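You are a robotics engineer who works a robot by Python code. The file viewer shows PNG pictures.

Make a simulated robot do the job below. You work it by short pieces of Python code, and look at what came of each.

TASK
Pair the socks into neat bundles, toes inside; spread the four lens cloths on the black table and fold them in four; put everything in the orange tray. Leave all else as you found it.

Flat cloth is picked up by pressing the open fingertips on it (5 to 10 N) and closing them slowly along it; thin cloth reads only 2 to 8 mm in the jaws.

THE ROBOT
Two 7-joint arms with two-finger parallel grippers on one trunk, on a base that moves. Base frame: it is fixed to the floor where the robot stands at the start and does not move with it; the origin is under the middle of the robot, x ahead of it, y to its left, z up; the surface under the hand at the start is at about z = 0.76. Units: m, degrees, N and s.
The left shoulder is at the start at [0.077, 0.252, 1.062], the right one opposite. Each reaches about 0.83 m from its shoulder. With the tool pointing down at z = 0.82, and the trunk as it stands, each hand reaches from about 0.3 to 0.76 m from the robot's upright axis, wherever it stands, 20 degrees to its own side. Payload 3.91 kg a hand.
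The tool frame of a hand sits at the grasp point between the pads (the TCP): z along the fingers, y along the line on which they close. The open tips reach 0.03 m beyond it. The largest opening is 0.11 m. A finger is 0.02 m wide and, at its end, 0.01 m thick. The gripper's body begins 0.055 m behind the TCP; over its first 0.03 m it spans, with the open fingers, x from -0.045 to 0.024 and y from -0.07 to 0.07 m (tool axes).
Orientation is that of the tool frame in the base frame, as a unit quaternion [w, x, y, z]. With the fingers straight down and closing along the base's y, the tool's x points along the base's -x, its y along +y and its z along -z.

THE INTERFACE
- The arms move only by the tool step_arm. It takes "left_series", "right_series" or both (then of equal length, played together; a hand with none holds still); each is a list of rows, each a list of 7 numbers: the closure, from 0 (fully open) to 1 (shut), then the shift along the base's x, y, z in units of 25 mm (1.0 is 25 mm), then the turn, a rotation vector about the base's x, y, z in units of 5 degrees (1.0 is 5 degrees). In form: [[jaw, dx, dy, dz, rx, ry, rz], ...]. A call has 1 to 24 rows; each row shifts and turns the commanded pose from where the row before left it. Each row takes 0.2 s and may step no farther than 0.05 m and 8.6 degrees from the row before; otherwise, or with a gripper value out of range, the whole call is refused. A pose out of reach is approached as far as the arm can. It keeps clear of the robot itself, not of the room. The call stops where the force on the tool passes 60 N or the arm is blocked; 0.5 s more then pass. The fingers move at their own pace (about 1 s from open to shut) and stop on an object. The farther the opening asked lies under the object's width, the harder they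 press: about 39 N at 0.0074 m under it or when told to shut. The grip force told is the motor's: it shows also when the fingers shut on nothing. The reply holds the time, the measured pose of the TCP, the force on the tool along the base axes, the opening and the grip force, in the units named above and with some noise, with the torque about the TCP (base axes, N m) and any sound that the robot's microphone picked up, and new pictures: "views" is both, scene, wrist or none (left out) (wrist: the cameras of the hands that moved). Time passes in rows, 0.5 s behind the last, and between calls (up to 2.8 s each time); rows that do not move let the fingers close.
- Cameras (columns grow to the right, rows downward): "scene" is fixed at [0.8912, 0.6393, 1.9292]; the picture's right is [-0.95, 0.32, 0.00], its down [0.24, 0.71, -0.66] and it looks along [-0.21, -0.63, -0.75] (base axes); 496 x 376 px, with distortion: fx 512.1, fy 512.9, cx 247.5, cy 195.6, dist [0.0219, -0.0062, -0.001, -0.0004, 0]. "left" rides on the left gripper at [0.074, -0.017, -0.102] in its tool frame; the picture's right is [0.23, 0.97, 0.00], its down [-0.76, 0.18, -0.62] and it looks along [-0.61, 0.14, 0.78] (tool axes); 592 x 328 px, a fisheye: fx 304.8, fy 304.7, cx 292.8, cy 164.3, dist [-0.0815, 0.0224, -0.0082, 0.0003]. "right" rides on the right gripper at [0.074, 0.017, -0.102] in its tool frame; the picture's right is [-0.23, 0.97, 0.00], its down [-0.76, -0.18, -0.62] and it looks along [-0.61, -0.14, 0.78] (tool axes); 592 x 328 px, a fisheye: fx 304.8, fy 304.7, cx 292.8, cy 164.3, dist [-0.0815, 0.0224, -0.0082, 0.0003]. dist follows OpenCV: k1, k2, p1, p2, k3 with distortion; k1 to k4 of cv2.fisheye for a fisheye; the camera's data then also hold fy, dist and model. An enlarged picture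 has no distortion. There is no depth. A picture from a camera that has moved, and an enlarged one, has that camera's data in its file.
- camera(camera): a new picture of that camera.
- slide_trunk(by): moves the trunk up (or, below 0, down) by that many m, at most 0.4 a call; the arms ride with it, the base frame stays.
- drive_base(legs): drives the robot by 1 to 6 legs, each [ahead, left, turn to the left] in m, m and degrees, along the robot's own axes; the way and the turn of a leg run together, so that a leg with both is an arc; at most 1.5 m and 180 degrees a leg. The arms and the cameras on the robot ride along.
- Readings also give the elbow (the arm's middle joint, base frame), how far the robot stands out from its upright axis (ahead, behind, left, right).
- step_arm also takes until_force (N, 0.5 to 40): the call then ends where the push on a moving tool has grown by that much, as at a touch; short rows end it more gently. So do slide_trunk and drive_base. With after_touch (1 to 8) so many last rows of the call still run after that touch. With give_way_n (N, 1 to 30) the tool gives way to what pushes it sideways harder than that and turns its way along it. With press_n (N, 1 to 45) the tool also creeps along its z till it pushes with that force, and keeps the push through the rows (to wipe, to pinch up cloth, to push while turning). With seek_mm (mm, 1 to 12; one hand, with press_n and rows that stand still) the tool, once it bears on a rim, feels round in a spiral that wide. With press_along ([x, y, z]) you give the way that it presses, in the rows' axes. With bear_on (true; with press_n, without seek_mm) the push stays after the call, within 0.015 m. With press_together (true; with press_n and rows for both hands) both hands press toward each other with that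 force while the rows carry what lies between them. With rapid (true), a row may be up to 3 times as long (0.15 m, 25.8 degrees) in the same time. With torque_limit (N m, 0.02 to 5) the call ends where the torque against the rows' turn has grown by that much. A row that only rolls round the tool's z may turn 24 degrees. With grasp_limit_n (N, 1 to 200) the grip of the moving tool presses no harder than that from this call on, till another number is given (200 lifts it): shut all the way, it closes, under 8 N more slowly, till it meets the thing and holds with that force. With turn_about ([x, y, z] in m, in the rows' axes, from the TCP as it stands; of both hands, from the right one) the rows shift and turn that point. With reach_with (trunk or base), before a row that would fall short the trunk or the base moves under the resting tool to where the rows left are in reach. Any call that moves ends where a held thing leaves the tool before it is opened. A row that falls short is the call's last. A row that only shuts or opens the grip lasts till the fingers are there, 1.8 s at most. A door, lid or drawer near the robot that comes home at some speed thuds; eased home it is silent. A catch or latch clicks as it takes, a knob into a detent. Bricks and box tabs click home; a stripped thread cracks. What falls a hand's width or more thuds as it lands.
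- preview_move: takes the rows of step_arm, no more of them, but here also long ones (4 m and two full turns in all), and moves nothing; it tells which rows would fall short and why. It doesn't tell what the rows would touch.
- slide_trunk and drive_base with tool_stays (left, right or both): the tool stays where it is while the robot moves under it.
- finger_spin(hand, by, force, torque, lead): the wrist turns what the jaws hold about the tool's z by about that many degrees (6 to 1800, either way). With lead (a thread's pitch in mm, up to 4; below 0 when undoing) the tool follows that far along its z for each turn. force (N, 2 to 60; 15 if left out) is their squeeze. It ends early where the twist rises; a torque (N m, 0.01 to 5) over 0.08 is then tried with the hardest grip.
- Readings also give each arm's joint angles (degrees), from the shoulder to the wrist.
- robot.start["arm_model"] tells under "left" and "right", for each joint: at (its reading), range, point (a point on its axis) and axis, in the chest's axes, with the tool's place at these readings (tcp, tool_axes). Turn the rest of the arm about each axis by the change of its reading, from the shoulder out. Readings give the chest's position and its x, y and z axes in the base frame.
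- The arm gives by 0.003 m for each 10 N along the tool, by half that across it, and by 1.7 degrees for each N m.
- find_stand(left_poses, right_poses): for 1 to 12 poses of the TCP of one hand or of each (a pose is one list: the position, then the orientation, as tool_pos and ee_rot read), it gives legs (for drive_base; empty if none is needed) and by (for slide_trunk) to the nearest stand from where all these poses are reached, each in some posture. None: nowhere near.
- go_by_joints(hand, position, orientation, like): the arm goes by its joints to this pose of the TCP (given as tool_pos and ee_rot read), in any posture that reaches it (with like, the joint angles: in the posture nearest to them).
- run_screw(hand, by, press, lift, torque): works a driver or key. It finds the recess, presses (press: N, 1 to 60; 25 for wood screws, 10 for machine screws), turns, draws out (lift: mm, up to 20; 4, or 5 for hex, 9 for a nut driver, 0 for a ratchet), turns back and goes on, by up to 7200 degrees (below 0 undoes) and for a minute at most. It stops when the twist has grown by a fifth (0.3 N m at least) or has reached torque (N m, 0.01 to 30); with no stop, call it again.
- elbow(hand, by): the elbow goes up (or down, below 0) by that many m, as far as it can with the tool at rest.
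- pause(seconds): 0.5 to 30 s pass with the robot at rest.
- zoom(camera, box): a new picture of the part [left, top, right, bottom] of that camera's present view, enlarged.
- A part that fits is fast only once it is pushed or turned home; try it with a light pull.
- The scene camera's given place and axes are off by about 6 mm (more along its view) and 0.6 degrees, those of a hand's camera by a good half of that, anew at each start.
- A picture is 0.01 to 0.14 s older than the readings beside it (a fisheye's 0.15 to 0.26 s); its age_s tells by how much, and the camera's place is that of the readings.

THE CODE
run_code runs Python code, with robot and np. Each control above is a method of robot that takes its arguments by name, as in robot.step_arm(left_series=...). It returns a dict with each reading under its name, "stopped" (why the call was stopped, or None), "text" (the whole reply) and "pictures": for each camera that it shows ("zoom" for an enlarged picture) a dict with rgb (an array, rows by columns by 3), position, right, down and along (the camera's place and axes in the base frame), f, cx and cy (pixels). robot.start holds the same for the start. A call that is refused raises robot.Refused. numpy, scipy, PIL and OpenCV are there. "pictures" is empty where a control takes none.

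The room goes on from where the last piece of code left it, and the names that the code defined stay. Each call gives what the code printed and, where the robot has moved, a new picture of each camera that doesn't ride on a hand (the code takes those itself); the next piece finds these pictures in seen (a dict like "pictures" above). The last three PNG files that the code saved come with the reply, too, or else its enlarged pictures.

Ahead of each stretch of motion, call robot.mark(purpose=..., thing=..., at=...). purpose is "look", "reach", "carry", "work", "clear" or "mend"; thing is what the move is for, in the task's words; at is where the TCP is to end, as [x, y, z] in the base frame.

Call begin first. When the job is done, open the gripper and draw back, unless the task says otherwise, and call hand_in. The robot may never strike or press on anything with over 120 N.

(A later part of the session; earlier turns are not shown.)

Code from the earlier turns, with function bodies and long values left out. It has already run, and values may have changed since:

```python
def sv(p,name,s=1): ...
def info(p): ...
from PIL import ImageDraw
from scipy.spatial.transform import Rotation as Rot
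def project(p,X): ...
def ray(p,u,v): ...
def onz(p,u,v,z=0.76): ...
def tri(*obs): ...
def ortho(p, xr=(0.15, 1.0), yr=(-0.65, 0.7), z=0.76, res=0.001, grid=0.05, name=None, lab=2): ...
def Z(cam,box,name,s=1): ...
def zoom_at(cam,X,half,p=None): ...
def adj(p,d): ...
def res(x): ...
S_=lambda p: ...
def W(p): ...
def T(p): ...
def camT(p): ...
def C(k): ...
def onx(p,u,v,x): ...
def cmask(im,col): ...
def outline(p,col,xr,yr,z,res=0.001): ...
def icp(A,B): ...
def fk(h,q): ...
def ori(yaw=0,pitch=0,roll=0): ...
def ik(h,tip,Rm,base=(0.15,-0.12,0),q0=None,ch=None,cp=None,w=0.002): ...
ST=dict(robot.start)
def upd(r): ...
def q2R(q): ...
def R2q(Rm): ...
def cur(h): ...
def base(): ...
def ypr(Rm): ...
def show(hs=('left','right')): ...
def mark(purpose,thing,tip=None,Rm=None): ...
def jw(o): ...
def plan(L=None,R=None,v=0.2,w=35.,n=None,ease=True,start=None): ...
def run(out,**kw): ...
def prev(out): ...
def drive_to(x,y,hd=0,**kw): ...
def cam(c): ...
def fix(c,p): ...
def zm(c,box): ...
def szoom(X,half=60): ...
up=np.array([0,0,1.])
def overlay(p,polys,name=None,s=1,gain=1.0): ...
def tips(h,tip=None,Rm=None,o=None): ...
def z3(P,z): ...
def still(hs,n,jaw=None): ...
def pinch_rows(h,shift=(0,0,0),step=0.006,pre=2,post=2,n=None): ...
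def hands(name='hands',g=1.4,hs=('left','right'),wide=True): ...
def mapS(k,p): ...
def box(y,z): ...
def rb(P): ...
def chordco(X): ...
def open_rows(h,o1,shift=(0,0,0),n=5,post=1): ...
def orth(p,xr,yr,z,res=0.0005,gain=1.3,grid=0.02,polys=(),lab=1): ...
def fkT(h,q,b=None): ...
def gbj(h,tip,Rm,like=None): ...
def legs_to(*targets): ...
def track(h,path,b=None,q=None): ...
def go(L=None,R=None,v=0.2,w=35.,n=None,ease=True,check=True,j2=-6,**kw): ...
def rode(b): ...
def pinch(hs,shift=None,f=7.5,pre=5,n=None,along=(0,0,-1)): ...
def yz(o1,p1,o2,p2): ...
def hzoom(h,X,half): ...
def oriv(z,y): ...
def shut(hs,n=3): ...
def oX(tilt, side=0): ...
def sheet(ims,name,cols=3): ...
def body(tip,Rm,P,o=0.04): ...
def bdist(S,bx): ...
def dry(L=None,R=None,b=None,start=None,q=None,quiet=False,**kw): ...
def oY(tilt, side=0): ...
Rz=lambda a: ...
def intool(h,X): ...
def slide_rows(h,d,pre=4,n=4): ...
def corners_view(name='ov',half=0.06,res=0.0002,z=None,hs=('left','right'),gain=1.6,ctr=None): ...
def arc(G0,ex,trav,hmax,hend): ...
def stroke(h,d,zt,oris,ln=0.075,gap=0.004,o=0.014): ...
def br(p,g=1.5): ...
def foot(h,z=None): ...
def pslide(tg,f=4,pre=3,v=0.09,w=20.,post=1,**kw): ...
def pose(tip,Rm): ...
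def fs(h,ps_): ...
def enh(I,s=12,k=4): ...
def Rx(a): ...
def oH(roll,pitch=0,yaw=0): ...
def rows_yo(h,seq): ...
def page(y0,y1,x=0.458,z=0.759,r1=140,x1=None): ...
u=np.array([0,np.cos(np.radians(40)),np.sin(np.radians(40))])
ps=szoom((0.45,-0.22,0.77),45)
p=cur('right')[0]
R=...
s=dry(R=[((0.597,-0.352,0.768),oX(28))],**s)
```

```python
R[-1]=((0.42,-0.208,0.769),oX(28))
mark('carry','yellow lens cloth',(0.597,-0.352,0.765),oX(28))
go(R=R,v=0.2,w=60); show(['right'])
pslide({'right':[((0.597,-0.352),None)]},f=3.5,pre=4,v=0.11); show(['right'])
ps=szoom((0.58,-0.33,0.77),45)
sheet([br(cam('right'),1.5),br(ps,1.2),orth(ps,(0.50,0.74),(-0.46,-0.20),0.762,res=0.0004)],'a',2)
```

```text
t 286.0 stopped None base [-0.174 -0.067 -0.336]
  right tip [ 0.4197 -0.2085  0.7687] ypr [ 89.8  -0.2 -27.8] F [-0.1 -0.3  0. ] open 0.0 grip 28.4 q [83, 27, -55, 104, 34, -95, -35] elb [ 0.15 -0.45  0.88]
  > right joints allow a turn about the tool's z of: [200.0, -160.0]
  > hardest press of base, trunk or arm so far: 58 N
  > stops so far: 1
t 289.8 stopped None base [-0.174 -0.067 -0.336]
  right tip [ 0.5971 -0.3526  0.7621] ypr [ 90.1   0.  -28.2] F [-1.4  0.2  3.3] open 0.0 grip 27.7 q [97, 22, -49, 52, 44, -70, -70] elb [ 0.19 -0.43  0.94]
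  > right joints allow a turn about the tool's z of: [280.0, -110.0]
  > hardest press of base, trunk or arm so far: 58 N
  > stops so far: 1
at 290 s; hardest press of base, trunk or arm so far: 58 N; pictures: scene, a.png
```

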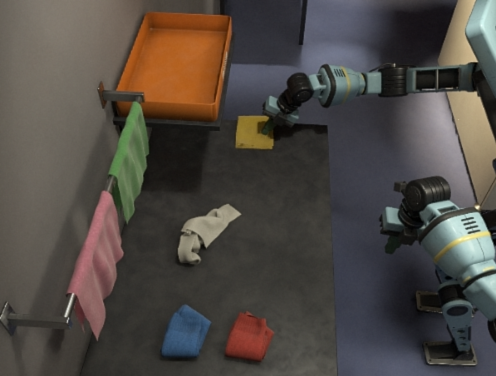

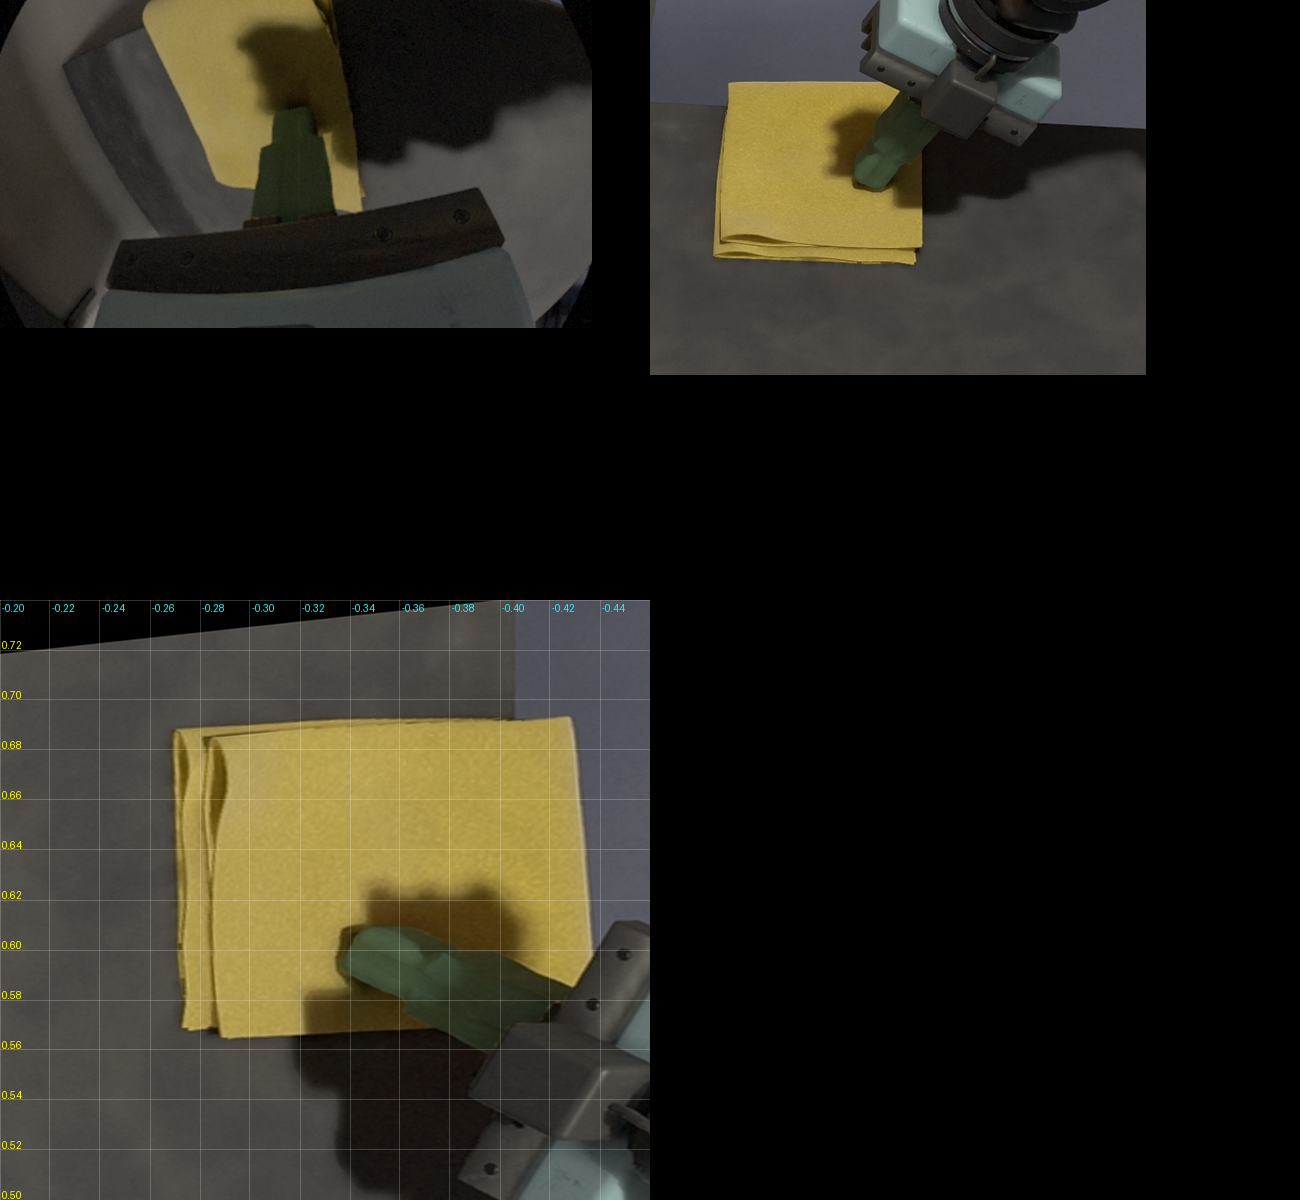

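```python
p=cur('right')[0]
R=[(p+[-0.004,0,0.025],None),((0.53,-0.27,0.84),Rot.from_euler('y',-22,degrees=True).as_matrix()@ori(55),0.02),((0.47,-0.145,0.865),ori(0,15),0.048)]
s=dry(R=R,v=0.22,w=60)
b=(0.07,0.17,0); sh=np.array([b[0]-base()[0],b[1]-base()[1],0])
s=dict(start={h:(s['start'][h][0]+sh,s['start'][h][1]) for h in('left','right')},q=s['q']); print(s['start']['right'][0],s['start']['left'][0])
s=dry(R=[((0.725,0.09,0.762),ori(0,15))],b=b,**s); print(s['q'])
s=dry(R=[((0.70,0.09,0.88),ori(10,15)),((0.63,0.08,1.02),ori(60,10)),((0.56,0.06,1.135),Rot.from_euler('y',-30,degrees=True).as_matrix()@ori(110))],b=b,**s); print(s['q'])
```

```text
right n 14 err 0.0001 min [93, 2, -49, 52, 29, -113, -70] max [97, 24, -36, 78, 44, -70, 38] elb [ 0.21 -0.31  0.92] {}
   hand-hand 0.234
[0.7135 0.0924 0.865 ] [0.5083 0.438  0.8987]
right n 5 err 0.0002 min [85, 2, -39, 71, 25, -113, 36] max [93, 3, -36, 77, 29, -100, 38] elb [ 0.43 -0.08  0.88] {}
   hand-hand 0.233
{'left': array([121.6692,  63.2786, -78.7023, 129.7682, -92.6068,  94.2166, -24.4328]), 'right': array([  85.4942,    3.0285,  -39.1803,   71.1784,   25.4709, -100.1754,   36.1   ])}
right n 21 err 0.0002 min [85, 3, -63, 71, 25, -115, -32] max [140, 27, -37, 108, 87, -100, 37] elb [ 0.44 -0.21  1.17] {'shelf': 0.043}
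   hand-hand 0.222
{'left': array([121.6692,  63.2786, -78.7023, 129.7682, -92.6068,  94.2166, -24.4328]), 'right': array([ 140.2605,   26.563 ,  -61.8557,  107.9045,   86.2217, -114.7529,  -32.1464])}
at 290 s; hardest press of base, trunk or arm so far: 58 N; pictures: none, as the robot has not moved
```

```python
p=cur('right')[0]
tg=np.array([0.47,-0.145,0.875])
qq,e,PP=ik('right',tg,ori(0,15),base=base(),q0=[120,15,-90,80,80,-90,75]); print(qq.round(),e,PP[3])
mark('reach','grey lens cloth',(0.72,0.09,0.875),ori(0,15))
go(R=[(p+[-0.004,0,0.025],None,None),((0.565,-0.33,0.84),oX(25),0.048)],v=0.2)
r=gbj('right',tg,ori(0,15),like=[122,14,-88,75,78,-92,72]); show(['right'])
r=drive_to(0.07,0.17,0); show()
pr=hzoom('right',(0.72,0.09,0.77),110); ps=szoom((0.73,0.09,0.77),45)
sheet([br(pr,1.0),br(ps,1.0),orth(pr,(0.60,0.86),(-0.06,0.24),0.766,res=0.0005,gain=1.0,polys=foot('right'))],'a',2)
```

```text
[121.  17. -84.  76.  75. -88.  58.] 7.15686531648774e-07 [ 0.2286 -0.3908  1.06  ]
t 294.6 stopped None base [-0.174 -0.067 -0.336]
  right tip [ 0.4702 -0.1449  0.875 ] ypr [-0.1 15.2 -0. ] F [-0.1 -0.4  0.3] open 0.0475 grip 0.0 q [121, 17, -83, 76, 74, -88, 58] elb [ 0.23 -0.39  1.06]
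  > hardest press of base, trunk or arm so far: 58 N
  > stops so far: 1
t 297.6 stopped None base [0.062 0.172 0.364]
  left tip [0.5018 0.4453 0.8984] ypr [ 90.   -0.1 -10.2] F [0.7 0.2 0.9] open 0.0 grip 28.9 q [122, 63, -78, 129, -92, 94, -25] elb [0.31 0.71 1.06]
  right tip [0.709  0.1017 0.8752] ypr [ 0.5 15.3 -0.1] F [-0.   0.1  0. ] open 0.0475 grip 0.1 q [121, 17, -83, 76, 74, -88, 58] elb [ 0.47 -0.15  1.06]
  > hardest press of base, trunk or arm so far: 58 N
  > stops so far: 1
at 298 s; hardest press of base, trunk or arm so far: 58 N; pictures: scene, a.png
```

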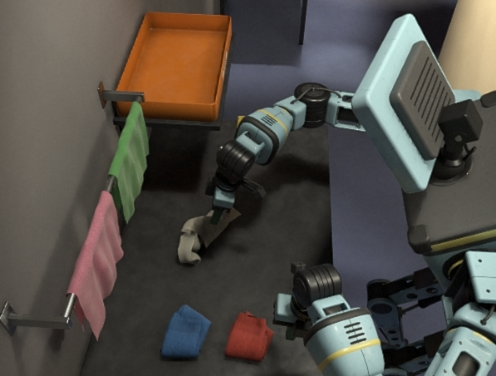

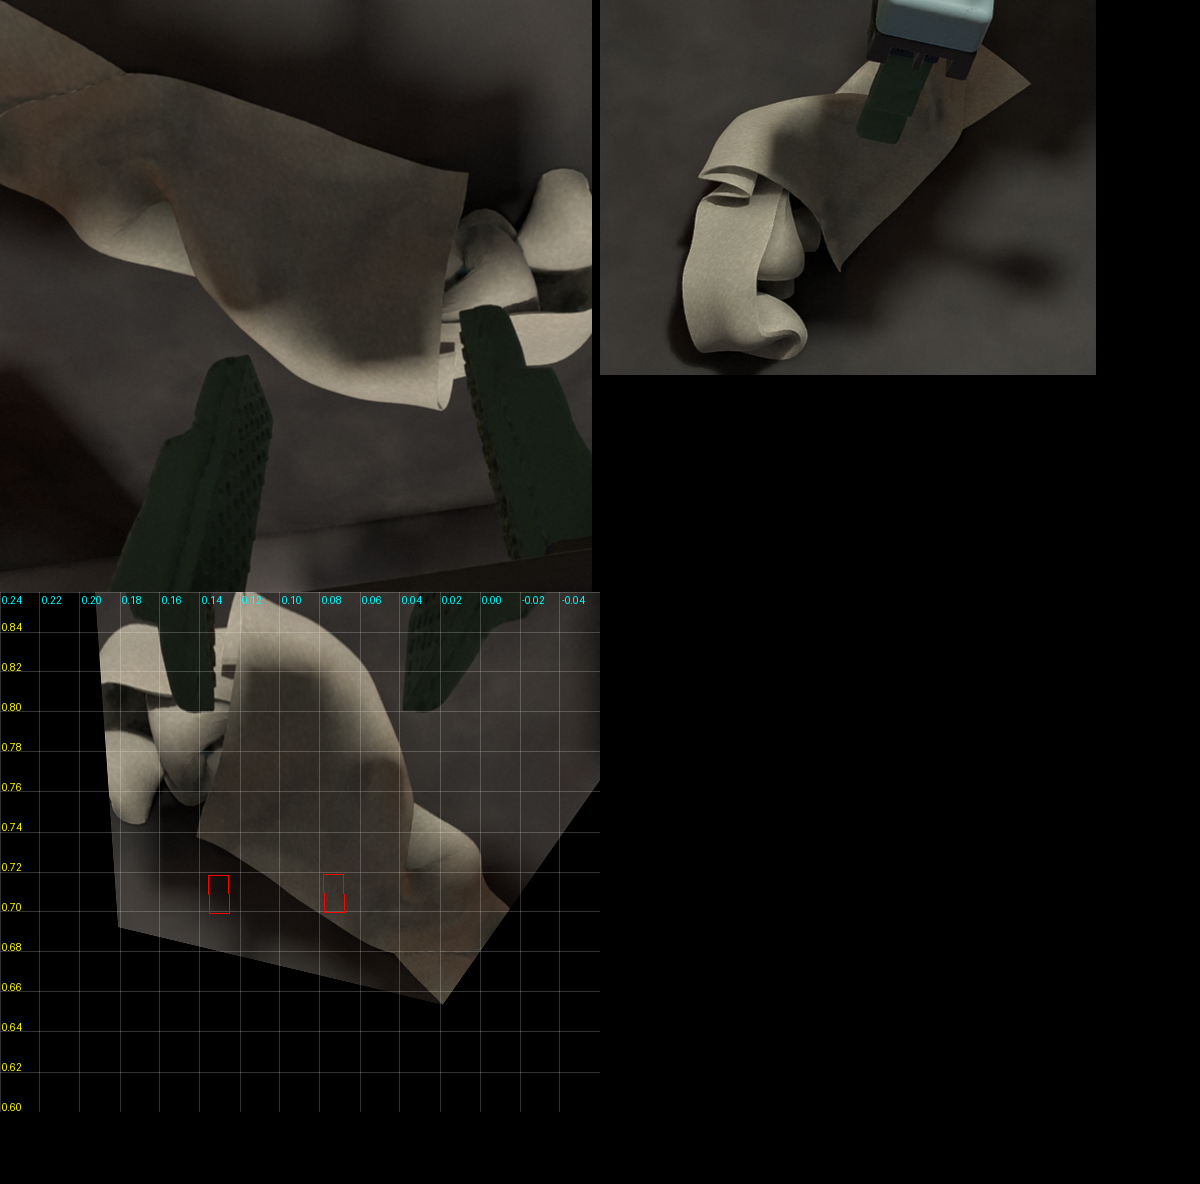

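```python
print('B',tri((pr,468,173),(ps,241,271))); print('apex',tri((pr,441,408),(ps,98,177))); print('notch',tri((pr,128,73),(ps,362,130)))
def curve(pa,ptsa,pb,ptsb):
    """3D points of an edge seen as point list in pa and polyline in pb"""
    B_=np.array(ptsb,float); t=np.r_[0,np.cumsum(np.linalg.norm(np.diff(B_,axis=0),axis=1))]; s=np.linspace(0,t[-1],150)
    D=np.c_[np.interp(s,t,B_[:,0]),np.interp(s,t,B_[:,1])]; out=[]
    for u,v in ptsa:
        best=min((tri((pa,u,v),(pb,*d)) for d in D),key=lambda r:r[1][0]); out.append(best[0]); print((u,v),best[0].round(4),best[1][0])
    return np.array(out)
curve(ps,[(230,248),(222,228),(205,203),(178,181),(152,171)],pr,[(468,173),(462,215),(450,265),(441,310),(438,370),(441,408)])
curve(ps,[(265,245),(295,212),(325,180),(350,153)],pr,[(468,173),(430,168),(380,155),(300,122),(220,92),(160,74),(128,73)])
None
```

```text
B (array([0.7301, 0.1421, 0.7744]), [0.0025, 0.0025])
apex (array([0.8006, 0.1199, 0.815 ]), [0.0021, 0.0021])
notch (array([0.6787, 0.0444, 0.7667]), [0.0008, 0.0008])
(230, 248) [0.7336 0.1382 0.7851] 0.0001
(222, 228) [0.7375 0.1342 0.796 ] 0.0
(205, 203) [0.746  0.1281 0.8075] 0.0001
(178, 181) [0.7595 0.1228 0.817 ] 0.0001
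(152, 171) [0.7725 0.1203 0.8203] 0.0001
(265, 245) [0.737  0.0343 0.6441] 0.0012
(295, 212) [0.7167 0.0467 0.6941] 0.0012
(325, 180) [0.6968 0.0651 0.7496] 0.0014
(350, 153) [0.6819 0.074  0.7859] 0.0015
at 298 s; hardest press of base, trunk or arm so far: 58 N; pictures: none, as the robot has not moved
```

```python
Bc=np.array([0.730,0.142,0.774]); tt=np.array([-0.30,-0.954,0]); mm=np.array([0.954,-0.30,0])
a_=tt*np.sin(np.radians(45))-up*np.cos(np.radians(45))
RB=oriv(a_,-mm); print(RB.round(2))
tipB=Bc+0.012*tt+0.002*mm+up*0.008
b=(0.18,0.13,0); sh=np.array([b[0]-base()[0],b[1]-base()[1],0])
pre=tipB-0.07*a_
L=[((0.55,0.36,0.88),oX(5,-20),0.022),(pre-sh,RB)]
R=[((0.60,0.0,0.89),ori(40,10,15),0.03),((0.47,-0.17,0.88),oX(10,35),0.03)]
s=dry(L,R,v=0.2,w=50)
s=dict(start={h:(s['start'][h][0]+sh,s['start'][h][1]) for h in('left','right')},q=s['q'])
s=dry(L=[(tipB,RB)],b=b,**s); print(s['q'])
s=dry(L=[(tipB+[-0.005,0,0.06],RB),((0.71,0.14,0.98),oX(15,-25)),((0.69,0.16,1.165),oX(35,0))],b=b,**s); print(s['q'])
```

```text
[[-0.21 -0.95 -0.21]
 [-0.67  0.3  -0.67]
 [ 0.71  0.   -0.71]]
left n 14 err 0.0001 min [104, 28, -79, 76, -93, 73, -68] max [122, 63, -72, 129, -67, 94, -25] elb [0.43 0.56 0.97] {}
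right n 14 err 0.0001 min [96, 17, -83, 76, 74, -89, -73] max [121, 94, -64, 122, 120, -65, 58] elb [ 0.15 -0.41  1.07] {'shelf': 0.02}
   hand-hand 0.234
left n 4 err 0.0002 min [100, 24, -75, 76, -71, 68, -68] max [104, 29, -72, 76, -67, 75, -67] elb [0.55 0.49 0.95] {}
   hand-hand 0.388
{'left': array([ 99.7937,  24.0972, -75.1096,  75.6471, -70.5345,  68.2652, -66.7271]), 'right': array([ 96.2224,  92.9129, -65.7655, 120.6744, 119.2562, -64.8407, -72.2694])}
left n 13 err 0.0002 min [100, 17, -80, 76, -90, 68, -67] max [157, 30, -74, 104, -69, 100, -9] elb [0.52 0.45 1.25] {}
   hand-hand 0.359
{'left': array([156.5297,  17.0383, -79.6679,  96.1845, -89.5768, 100.1398, -10.8743]), 'right': array([ 96.2224,  92.9129, -65.7655, 120.6744, 119.2562, -64.8407, -72.2694])}
at 298 s; hardest press of base, trunk or arm so far: 58 N; pictures: none, as the robot has not moved
```

```python
L=[((0.62,0.36,0.88),oX(5,-20),0.022),(pre,RB)]
R=[((0.60,0.0,0.89),ori(40,10,15),0.03),((0.49,-0.16,0.88),oX(10,35),0.03)]
s=dry(L,R,v=0.2,w=50)
s=dry(L=[(tipB,RB)],**s); print(s['q'])
s=dry(L=[(tipB+[-0.005,0,0.06],RB),((0.68,0.14,0.98),oX(15,-25)),((0.60,0.16,1.165),oX(35,0))],**s); print(s['q'])
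print(prev(plan(L+[(tipB,RB)],R+[R[-1]],v=0.2,w=50)[0]))
print(ik('left',tipB,RB,base=base(),q0=s['q']['left'])[2].round(3))
```

```text
left n 14 err 0.026 min [111, -7, -79, 3, -93, 79, -99] max [122, 63, -70, 129, -66, 94, -25] elb [0.47 0.43 1.  ] {}
right n 14 err 0.0001 min [96, 17, -83, 76, 74, -89, -70] max [121, 89, -64, 119, 117, -66, 58] elb [ 0.18 -0.41  1.06] {'shelf': 0.021}
   hand-hand 0.227
left n 4 err 0.0296 min [110, -11, -75, 3, -65, 84, -99] max [115, -7, -71, 4, -62, 90, -99] elb [0.46 0.41 0.98] {}
   hand-hand 0.38
{'left': array([110.2862, -11.222 , -75.2152,   4.0489, -61.8351,  84.0005, -99.0621]), 'right': array([ 96.2977,  89.1852, -64.7242, 118.5102, 117.4287, -65.6264, -69.8206])}
left n 14 err 0.0296 min [110, -12, -92, 3, -84, 67, -99] max [163, 16, -76, 86, -60, 90, -15] elb [0.39 0.45 1.28] {}
   hand-hand 0.325
{'left': array([163.3742,   9.2325, -91.2622,  84.9563, -83.8873,  90.0595, -14.6244]), 'right': array([ 96.2977,  89.1852, -64.7242, 118.5102, 117.4287, -65.6264, -69.8206])}
left hand would fall short: row 13 (row 13: the arm is stretched; short by 0.028 m and 4.0 degrees; the last pose is in reach with the trunk moved by -0.1 m; with reach_with the robot looks for a place from which the rows are in reach)
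[[0.138 0.354 1.062]
 [0.137 0.424 1.062]
 [0.234 0.411 1.043]
 [0.457 0.35  0.999]
 [0.558 0.348 0.979]
 [0.752 0.282 0.94 ]
 [0.746 0.244 0.901]]
at 298 s; hardest press of base, trunk or arm so far: 58 N; pictures: scene
```

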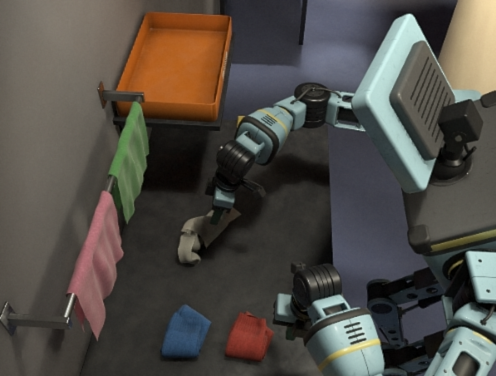

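```python
b=(0.155,0.11,0); sh=np.array([b[0]-base()[0],b[1]-base()[1],0])
pre=tipB-0.075*a_
L=[((0.57,0.37,0.885),oX(5,-20),0.022),(pre-sh,RB)]
R=[((0.60,0.0,0.89),ori(40,10,15),0.03),((0.48,-0.16,0.88),oX(10,35),0.03)]
s=dry(L,R,v=0.2,w=50)
s=dict(start={h:(s['start'][h][0]+sh,s['start'][h][1]) for h in('left','right')},q=s['q'])
s=dry(L=[(tipB,RB)],b=b,**s); print(s['q'])
mark('reach','grey lens cloth',pre,RB)
go(L,R,v=0.2,w=50); drive_to(*b); show()
pl=hzoom('left',Bc,80); ps=szoom((0.73,0.09,0.77),45)
sheet([br(pl,1.0),br(ps,1.0),br(cam('left'),1.0),br(cam('right'),1.0)],'a',2)
```

```text
left n 14 err 0.0001 min [105, 27, -79, 67, -93, 76, -74] max [122, 63, -72, 129, -65, 94, -25] elb [0.43 0.55 0.98] {}
right n 14 err 0.0001 min [96, 17, -83, 76, 74, -89, -70] max [121, 91, -64, 121, 118, -65, 58] elb [ 0.17 -0.41  1.06] {'shelf': 0.02}
   hand-hand 0.234
left n 4 err 0.0002 min [101, 23, -74, 68, -69, 72, -73] max [105, 28, -72, 69, -65, 79, -72] elb [0.53 0.47 0.95] {}
   hand-hand 0.394
{'left': array([100.6413,  23.1016, -74.0562,  68.4347, -68.6257,  71.7593, -72.2085]), 'right': array([ 96.318 ,  90.2802, -65.0753, 120.121 , 117.6759, -65.0481, -69.8354])}
t 302.3 stopped None base [ 0.156  0.111 -0.236]
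  left tip [0.7444 0.1773 0.8351] ypr [ 72.3 -45.2   0.1] F [ 1.   1.1 -0.4] open 0.0219 grip 0.0 q [105, 27, -71, 68, -66, 79, -73] elb [0.53 0.49 0.98]
  right tip [ 0.5718 -0.224   0.8804] ypr [ 96.3  34.2 -12.1] F [ 0.  -0.5 -0.6] open 0.0305 grip 0.1 q [95, 91, -62, 121, 118, -65, -69] elb [ 0.26 -0.47  1.06]
  > hardest press of base, trunk or arm so far: 58 N
  > stops so far: 1
at 302 s; hardest press of base, trunk or arm so far: 58 N; pictures: scene, a.png
```

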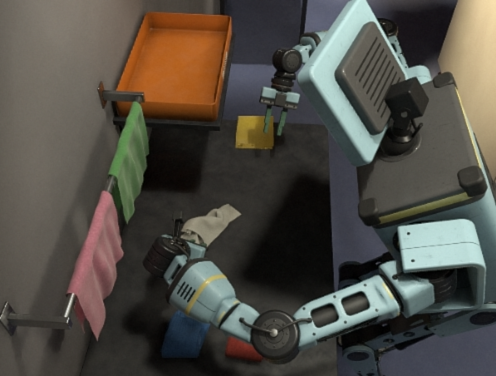

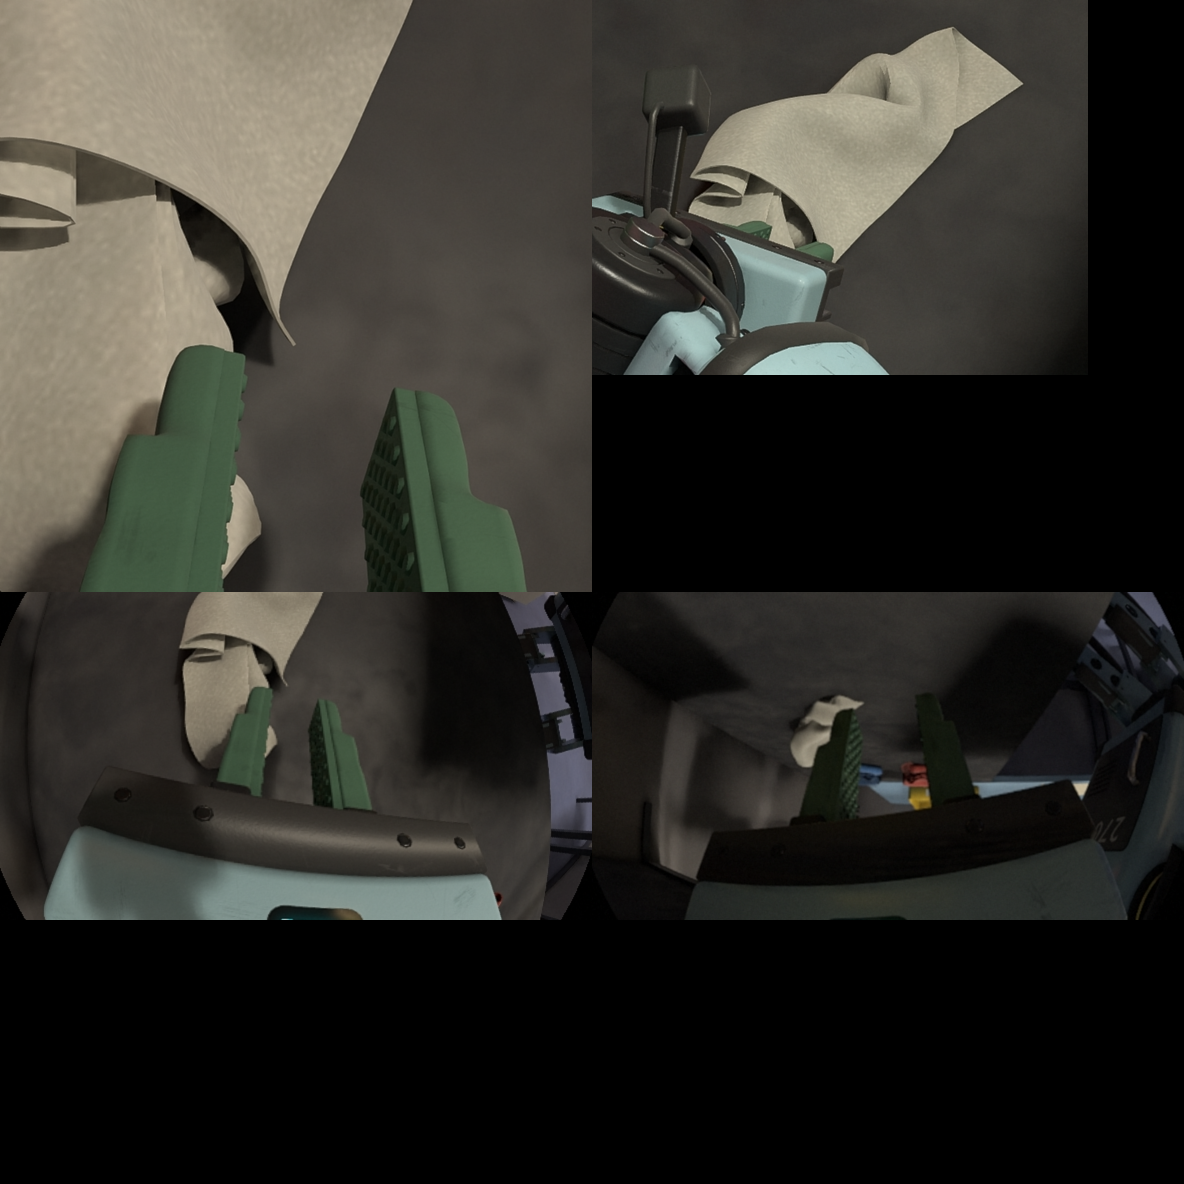

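```python
print(tri((pl,294,345),(pr,468,173))); print(onz(pl,294,345,0.778), project(pl,Bc+[0,0,0.004]))
def fingers(tip,Rm,o,ln=0.027):
    out=[]
    for s in(-1,1):
        for b0 in(0,0.01):
            y=Rm[:,1]*s*(o/2+b0); out.append((np.array([tip+y+Rm[:,0]*a-Rm[:,2]*l for a,l in((-.01,ln),(-.01,0),(.01,0),(.01,ln))]),(255,0,0) if b0==0 else (0,0,255)))
    return out
def ov(p,polys,g=1.0):
    I=br(p,g); D=ImageDraw.Draw(I)
    for P,col in polys:
        uv=[tuple(project(p,x)) for x in np.atleast_2d(P)]
        if len(uv)==1: D.ellipse([uv[0][0]-4,uv[0][1]-4,uv[0][0]+4,uv[0][1]+4],outline=col)
        else: D.line(uv,fill=col,width=1)
    return I
edge=np.array([[0.7301,0.1421,0.7744],[0.7336,0.1382,0.7851],[0.7375,0.1342,0.796],[0.746,0.1281,0.8075],[0.7595,0.1228,0.817],[0.7725,0.1203,0.8203]])+[0,0,0.004]
sheet([ov(pl,fingers(tipB,RB,0.022)+[(edge,(0,255,0))]),ov(pr,fingers(tipB-[0,0,.004],RB,0.022))],'a',2)
```

```text
(array([0.7326, 0.1426, 0.7729]), [0.0017, 0.0017])
[0.7328 0.1459 0.778 ] [304.242  326.6399]
at 302 s; hardest press of base, trunk or arm so far: 58 N; pictures: a.png
```

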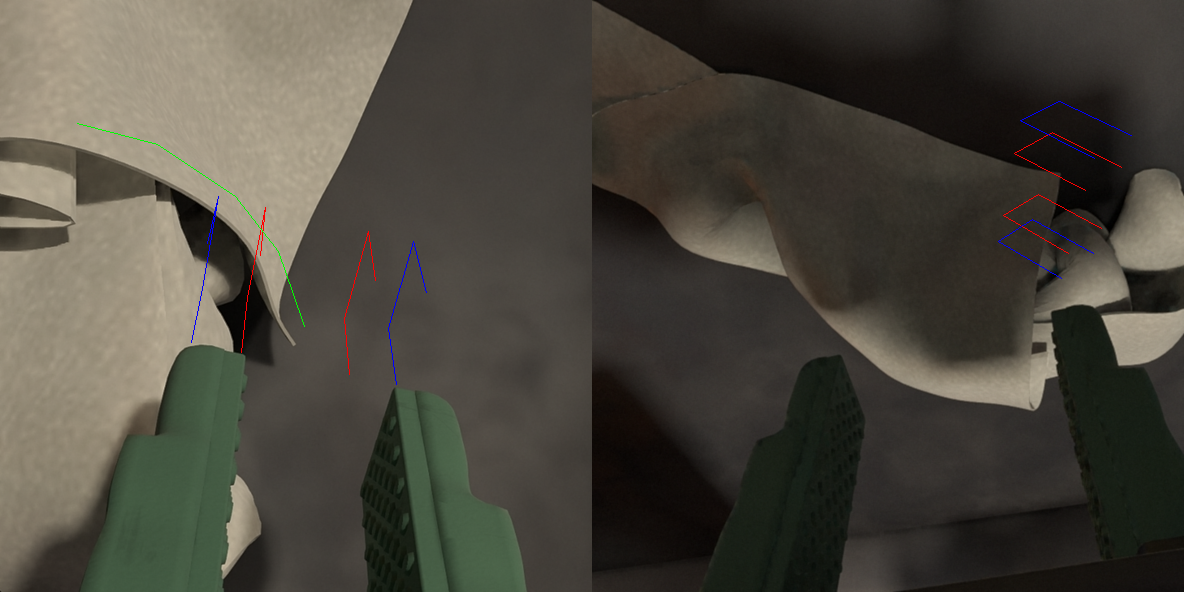

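```python
BL=np.array([0.7327,0.1445,0.776]); tipB=BL+0.011*tt+0.0035*mm+0.002*up
mark('reach','grey lens cloth',tipB,RB)
go(L=[(tipB-0.035*a_+up*0.003,RB),(tipB,RB)],v=0.07); show(['left'])
pl=hzoom('left',BL,70); pr2=hzoom('right',BL,40)
sheet([br(pl,1.0),br(pr2,1.3)],'a',2)
```

```text
t 304.2 stopped None base [ 0.157  0.111 -0.236]
  left tip [0.7329 0.1333 0.7782] ypr [ 72.3 -45.2   0.1] F [0.7 1.3 0.3] open 0.0219 grip 0.0 q [100, 22, -73, 67, -69, 73, -73] elb [0.53 0.46 0.95]
  > left joints allow a turn about the tool's z of: [100.0, -280.0]
  > hardest press of base, trunk or arm so far: 58 N
  > stops so far: 1
at 304 s; hardest press of base, trunk or arm so far: 58 N; pictures: scene, a.png
```

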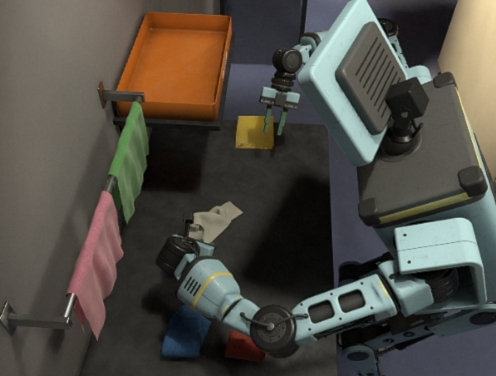

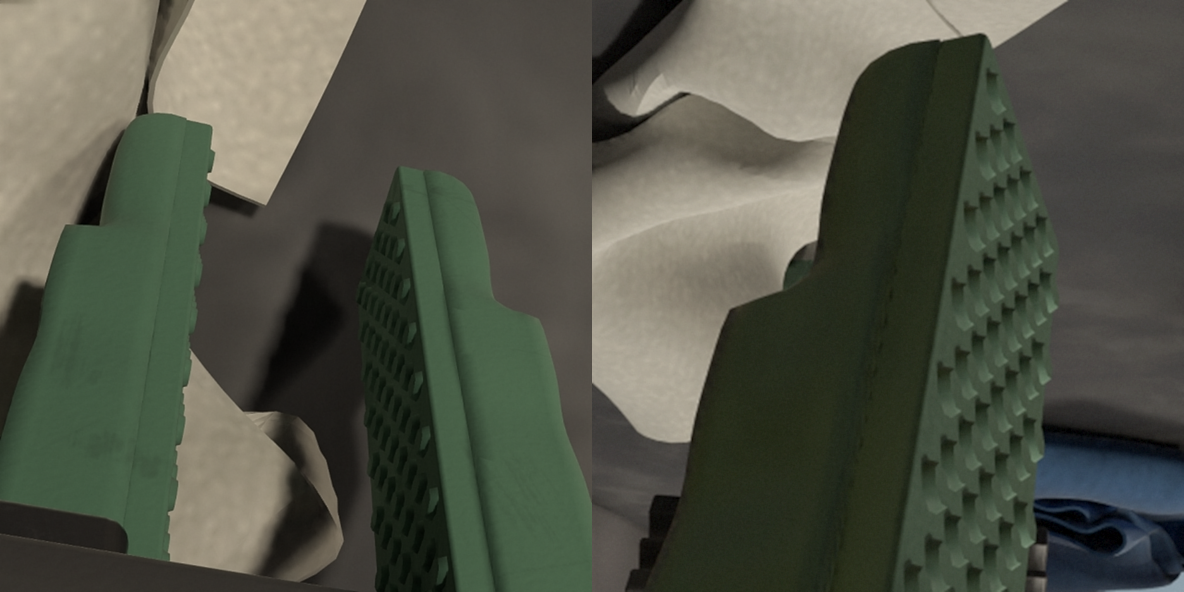

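```python
pl=cam('left'); ps=szoom((0.72,0.08,0.77),40); pl2=zm('left',[150,0,420,200])
sheet([br(pl2,1.0),br(ps,1.0),orth(ps,(0.60,0.84),(-0.08,0.22),0.764,res=0.0005,gain=1.0),orth(pl,(0.60,0.84),(-0.08,0.22),0.767,res=0.0005,gain=1.0)],'a',2)
```

```text
at 304 s; hardest press of base, trunk or arm so far: 58 N; pictures: a.png
```

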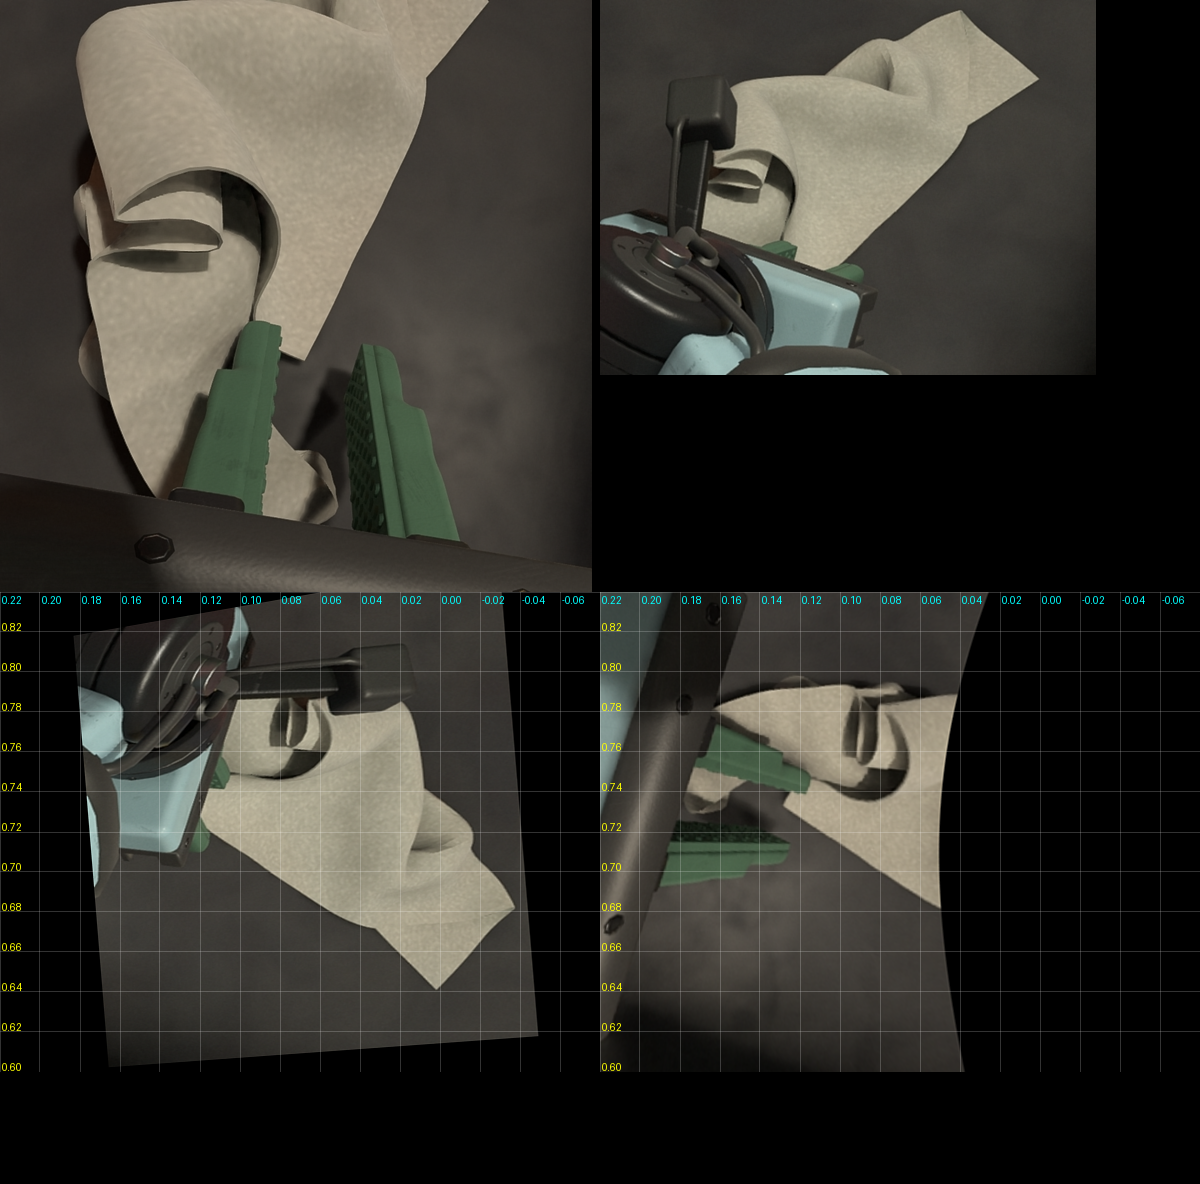

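```python
p=cur('left')[0]
mark('mend','grey lens cloth',(0.64,0.12,0.77),Rz(68)@RB)
L=[(p+np.array([-0.006,-0.008,0.007]),RB,0.012),((0.721,0.103,0.784),RB,0.0),((0.723,0.093,0.7745),RB,0.0)]
s=dry(L,v=0.06); s=dry([((0.70,0.10,0.771),Rz(15)@RB),((0.64,0.121,0.771),Rz(68)@RB)],**s); print(s['q'])
go(L,v=0.06)
pslide({'left':[((0.70,0.10),Rz(15)@RB),((0.64,0.121),Rz(68)@RB)]},f=4,pre=4,v=0.08,w=35); show(['left'])
pl=cam('left'); ps=szoom((0.68,0.08,0.77),50)
sheet([br(pl,1.0),br(ps,1.0),orth(ps,(0.56,0.84),(-0.08,0.22),0.764,res=0.0005,gain=1.0),orth(pl,(0.56,0.84),(-0.08,0.22),0.767,res=0.0005,gain=1.0)],'a',2)
```

```text
left n 7 err 0.0001 min [100, 19, -74, 67, -71, 69, -73] max [100, 23, -73, 71, -69, 73, -68] elb [0.54 0.44 0.95] {}
   hand-hand 0.368
left n 12 err 0.0001 min [86, 19, -83, 68, -154, 43, -69] max [100, 38, -74, 126, -71, 69, 51] elb [0.48 0.52 0.9 ] {}
   hand-hand 0.349
{'left': array([  86.2448,   34.022 ,  -78.786 ,  125.5966, -153.7418,   68.2509,   51.2377]), 'right': array([ 94.1945,  90.8897, -62.91  , 120.6063, 117.5078, -64.8229, -69.4243])}
t 309.8 stopped None base [ 0.157  0.111 -0.236]
  left tip [0.6405 0.1209 0.773 ] ypr [141.2 -44.7   0.6] F [2.1 1.4 4.2] open 0.0 grip 30.1 q [85, 33, -76, 125, -152, 70, 49] elb [0.47 0.52 0.88]
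  > left joints allow a turn about the tool's z of: [290.0, -160.0]
  > hardest press of base, trunk or arm so far: 58 N
  > stops so far: 1
at 310 s; hardest press of base, trunk or arm so far: 58 N; pictures: scene, a.png
```

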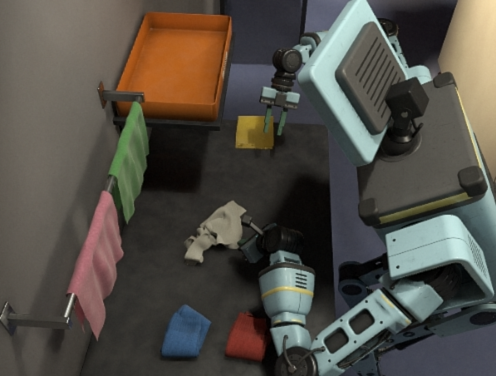

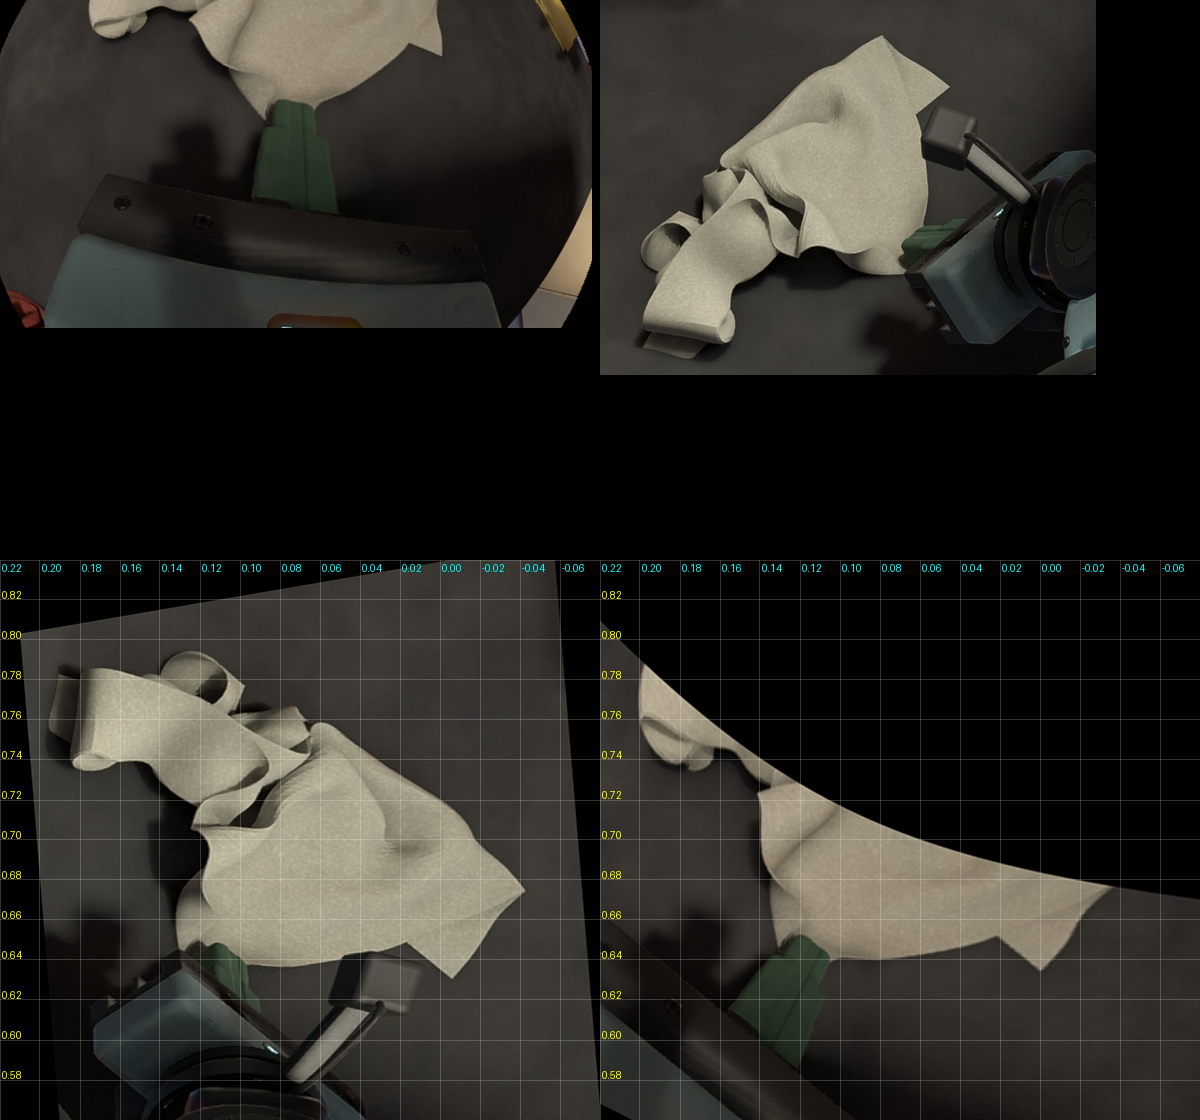

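```python
p=cur('left')[0]
L=[(p+[-0.003,0.003,0.018],None,0.0),((0.648,0.103,0.80),ori(165,-18),0.03),((0.652,0.094,0.79),ori(180),0.048)]
print(cur('left')[1].round(2)); print(ori(141,-45).round(2))
s=dry(L,v=0.15,w=50); print(s['q'])
s=dry([((0.652,0.094,0.766),ori(180))],**s)
s=dry([((0.65,0.10,0.90),ori(180,-8)),((0.63,0.16,1.05),ori(180,-25)),((0.62,0.20,1.15),ori(180,-35))],**s); print(s['q'])
```

```text
[[ 0.55 -0.63  0.54]
 [-0.44 -0.78 -0.45]
 [ 0.7   0.01 -0.71]]
[[ 0.55 -0.63  0.55]
 [-0.44 -0.78 -0.44]
 [ 0.71  0.   -0.71]]
left n 10 err 0.0001 min [84, 5, -76, 89, -153, 70, 49] max [95, 34, -64, 127, -120, 110, 72] elb [0.54 0.37 0.92] {}
   hand-hand 0.258
{'left': array([  94.4685,    5.2267,  -63.8317,   88.9285, -120.0586,  110.0868,   71.9808]), 'right': array([ 94.1945,  90.8897, -62.91  , 120.6063, 117.5078, -64.8229, -69.4243])}
left n 3 err 0.0001 min [93, 5, -65, 88, -122, 108, 71] max [94, 6, -64, 89, -120, 110, 72] elb [0.53 0.37 0.91] {}
   hand-hand 0.258
left n 13 err 0.0002 min [93, 5, -65, 88, -122, 108, 71] max [145, 25, -62, 113, -93, 115, 88] elb [0.52 0.48 1.19] {}
   hand-hand 0.257
{'left': array([144.7181,  24.6505, -62.9303, 112.4054, -92.7452, 114.4253,  84.6403]), 'right': array([ 94.1945,  90.8897, -62.91  , 120.6063, 117.5078, -64.8229, -69.4243])}
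at 310 s; hardest press of base, trunk or arm so far: 58 N; pictures: none, as the robot has not moved
```

```python
mark('reach','grey lens cloth',(0.652,0.094,0.79),ori(180))
go(L,v=0.15,w=50); show(['left'])
pl=cam('left'); ps=szoom((0.68,0.08,0.77),50)
sheet([br(pl,1.0),br(ps,1.0),orth(ps,(0.58,0.76),(-0.04,0.18),0.764,res=0.0003,gain=1.0,polys=foot('left'),grid=0.01,lab=2),orth(pl,(0.58,0.76),(-0.04,0.18),0.766,res=0.0003,gain=1.0,polys=foot('left'),grid=0.01,lab=2)],'a',2)
```

```text
t 312.2 stopped None base [ 0.157  0.111 -0.236]
  left tip [0.6516 0.0942 0.7904] ypr [179.9  -0.    0.1] F [0.  0.  0.2] open 0.0483 grip 0.0 q [104, 8, -75, 89, -109, 101, 76] elb [0.55 0.38 0.96]
  > left joints allow a turn about the tool's z of: [250.0, -100.0]
  > hardest press of base, trunk or arm so far: 58 N
  > stops so far: 1
at 312 s; hardest press of base, trunk or arm so far: 58 N; pictures: scene, a.png
```

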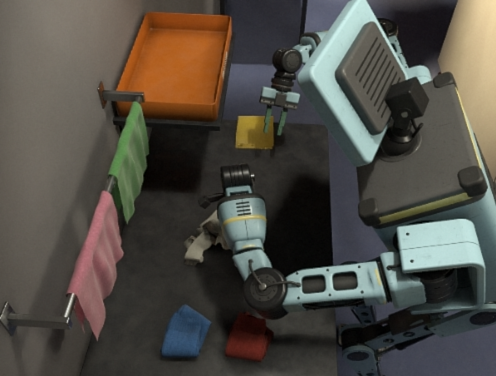

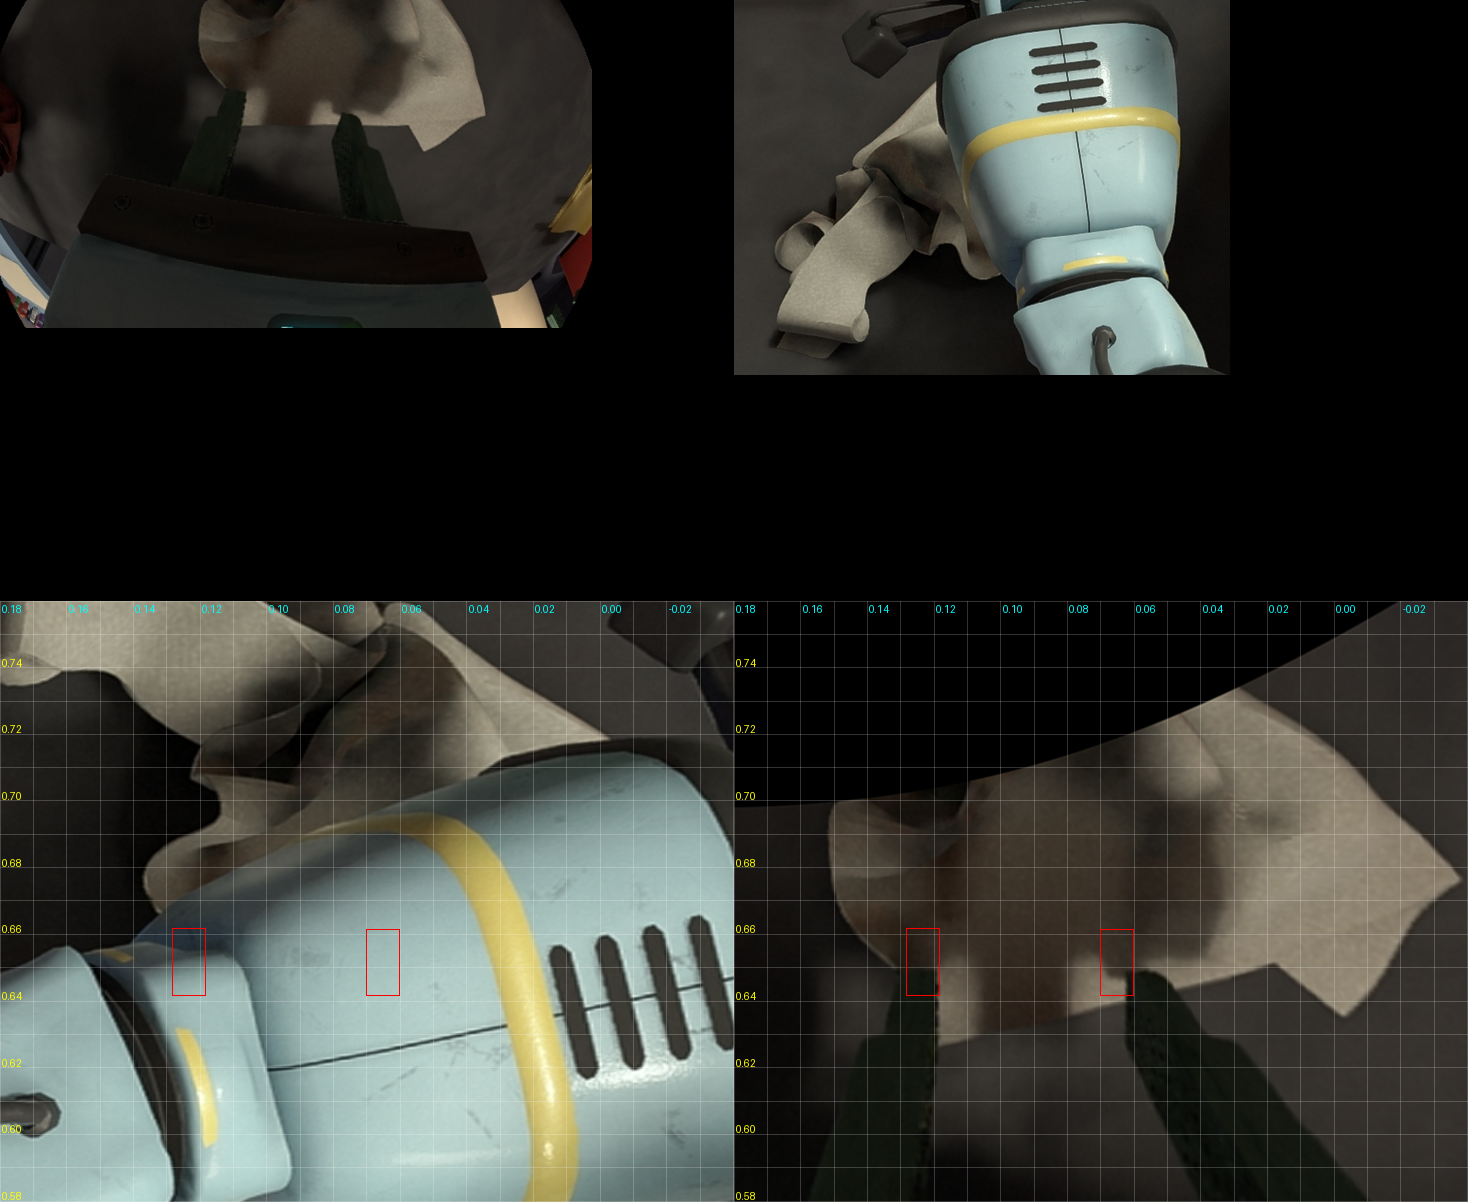

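```python
mark('reach','grey lens cloth',(0.6465,0.0915,0.766),ori(194))
go(L=[((0.648,0.092,0.778),ori(190)),((0.6465,0.0915,0.768),ori(194))],v=0.06)
pinch(['left'],f=8,pre=4); show(['left'])
pl=cam('left')
sheet([br(pl,1.3),br(hzoom('left',cur('left')[0],80),1.4),br(hzoom('right',cur('left')[0],40),1.4)],'a',2)
```

```text
t 321.7 stopped None base [ 0.157  0.111 -0.236]
  left tip [0.6465 0.0914 0.7651] ypr [-166.1   -0.     0.1] F [-0.   0.9  6.4] open 0.0022 grip 20.9 q [101, 8, -75, 88, -112, 100, 90] elb [0.54 0.38 0.94]
  > left joints allow a turn about the tool's z of: [260.0, -90.0]
  > hardest press of base, trunk or arm so far: 58 N
  > stops so far: 1
at 322 s; hardest press of base, trunk or arm so far: 58 N; pictures: scene, a.png
```

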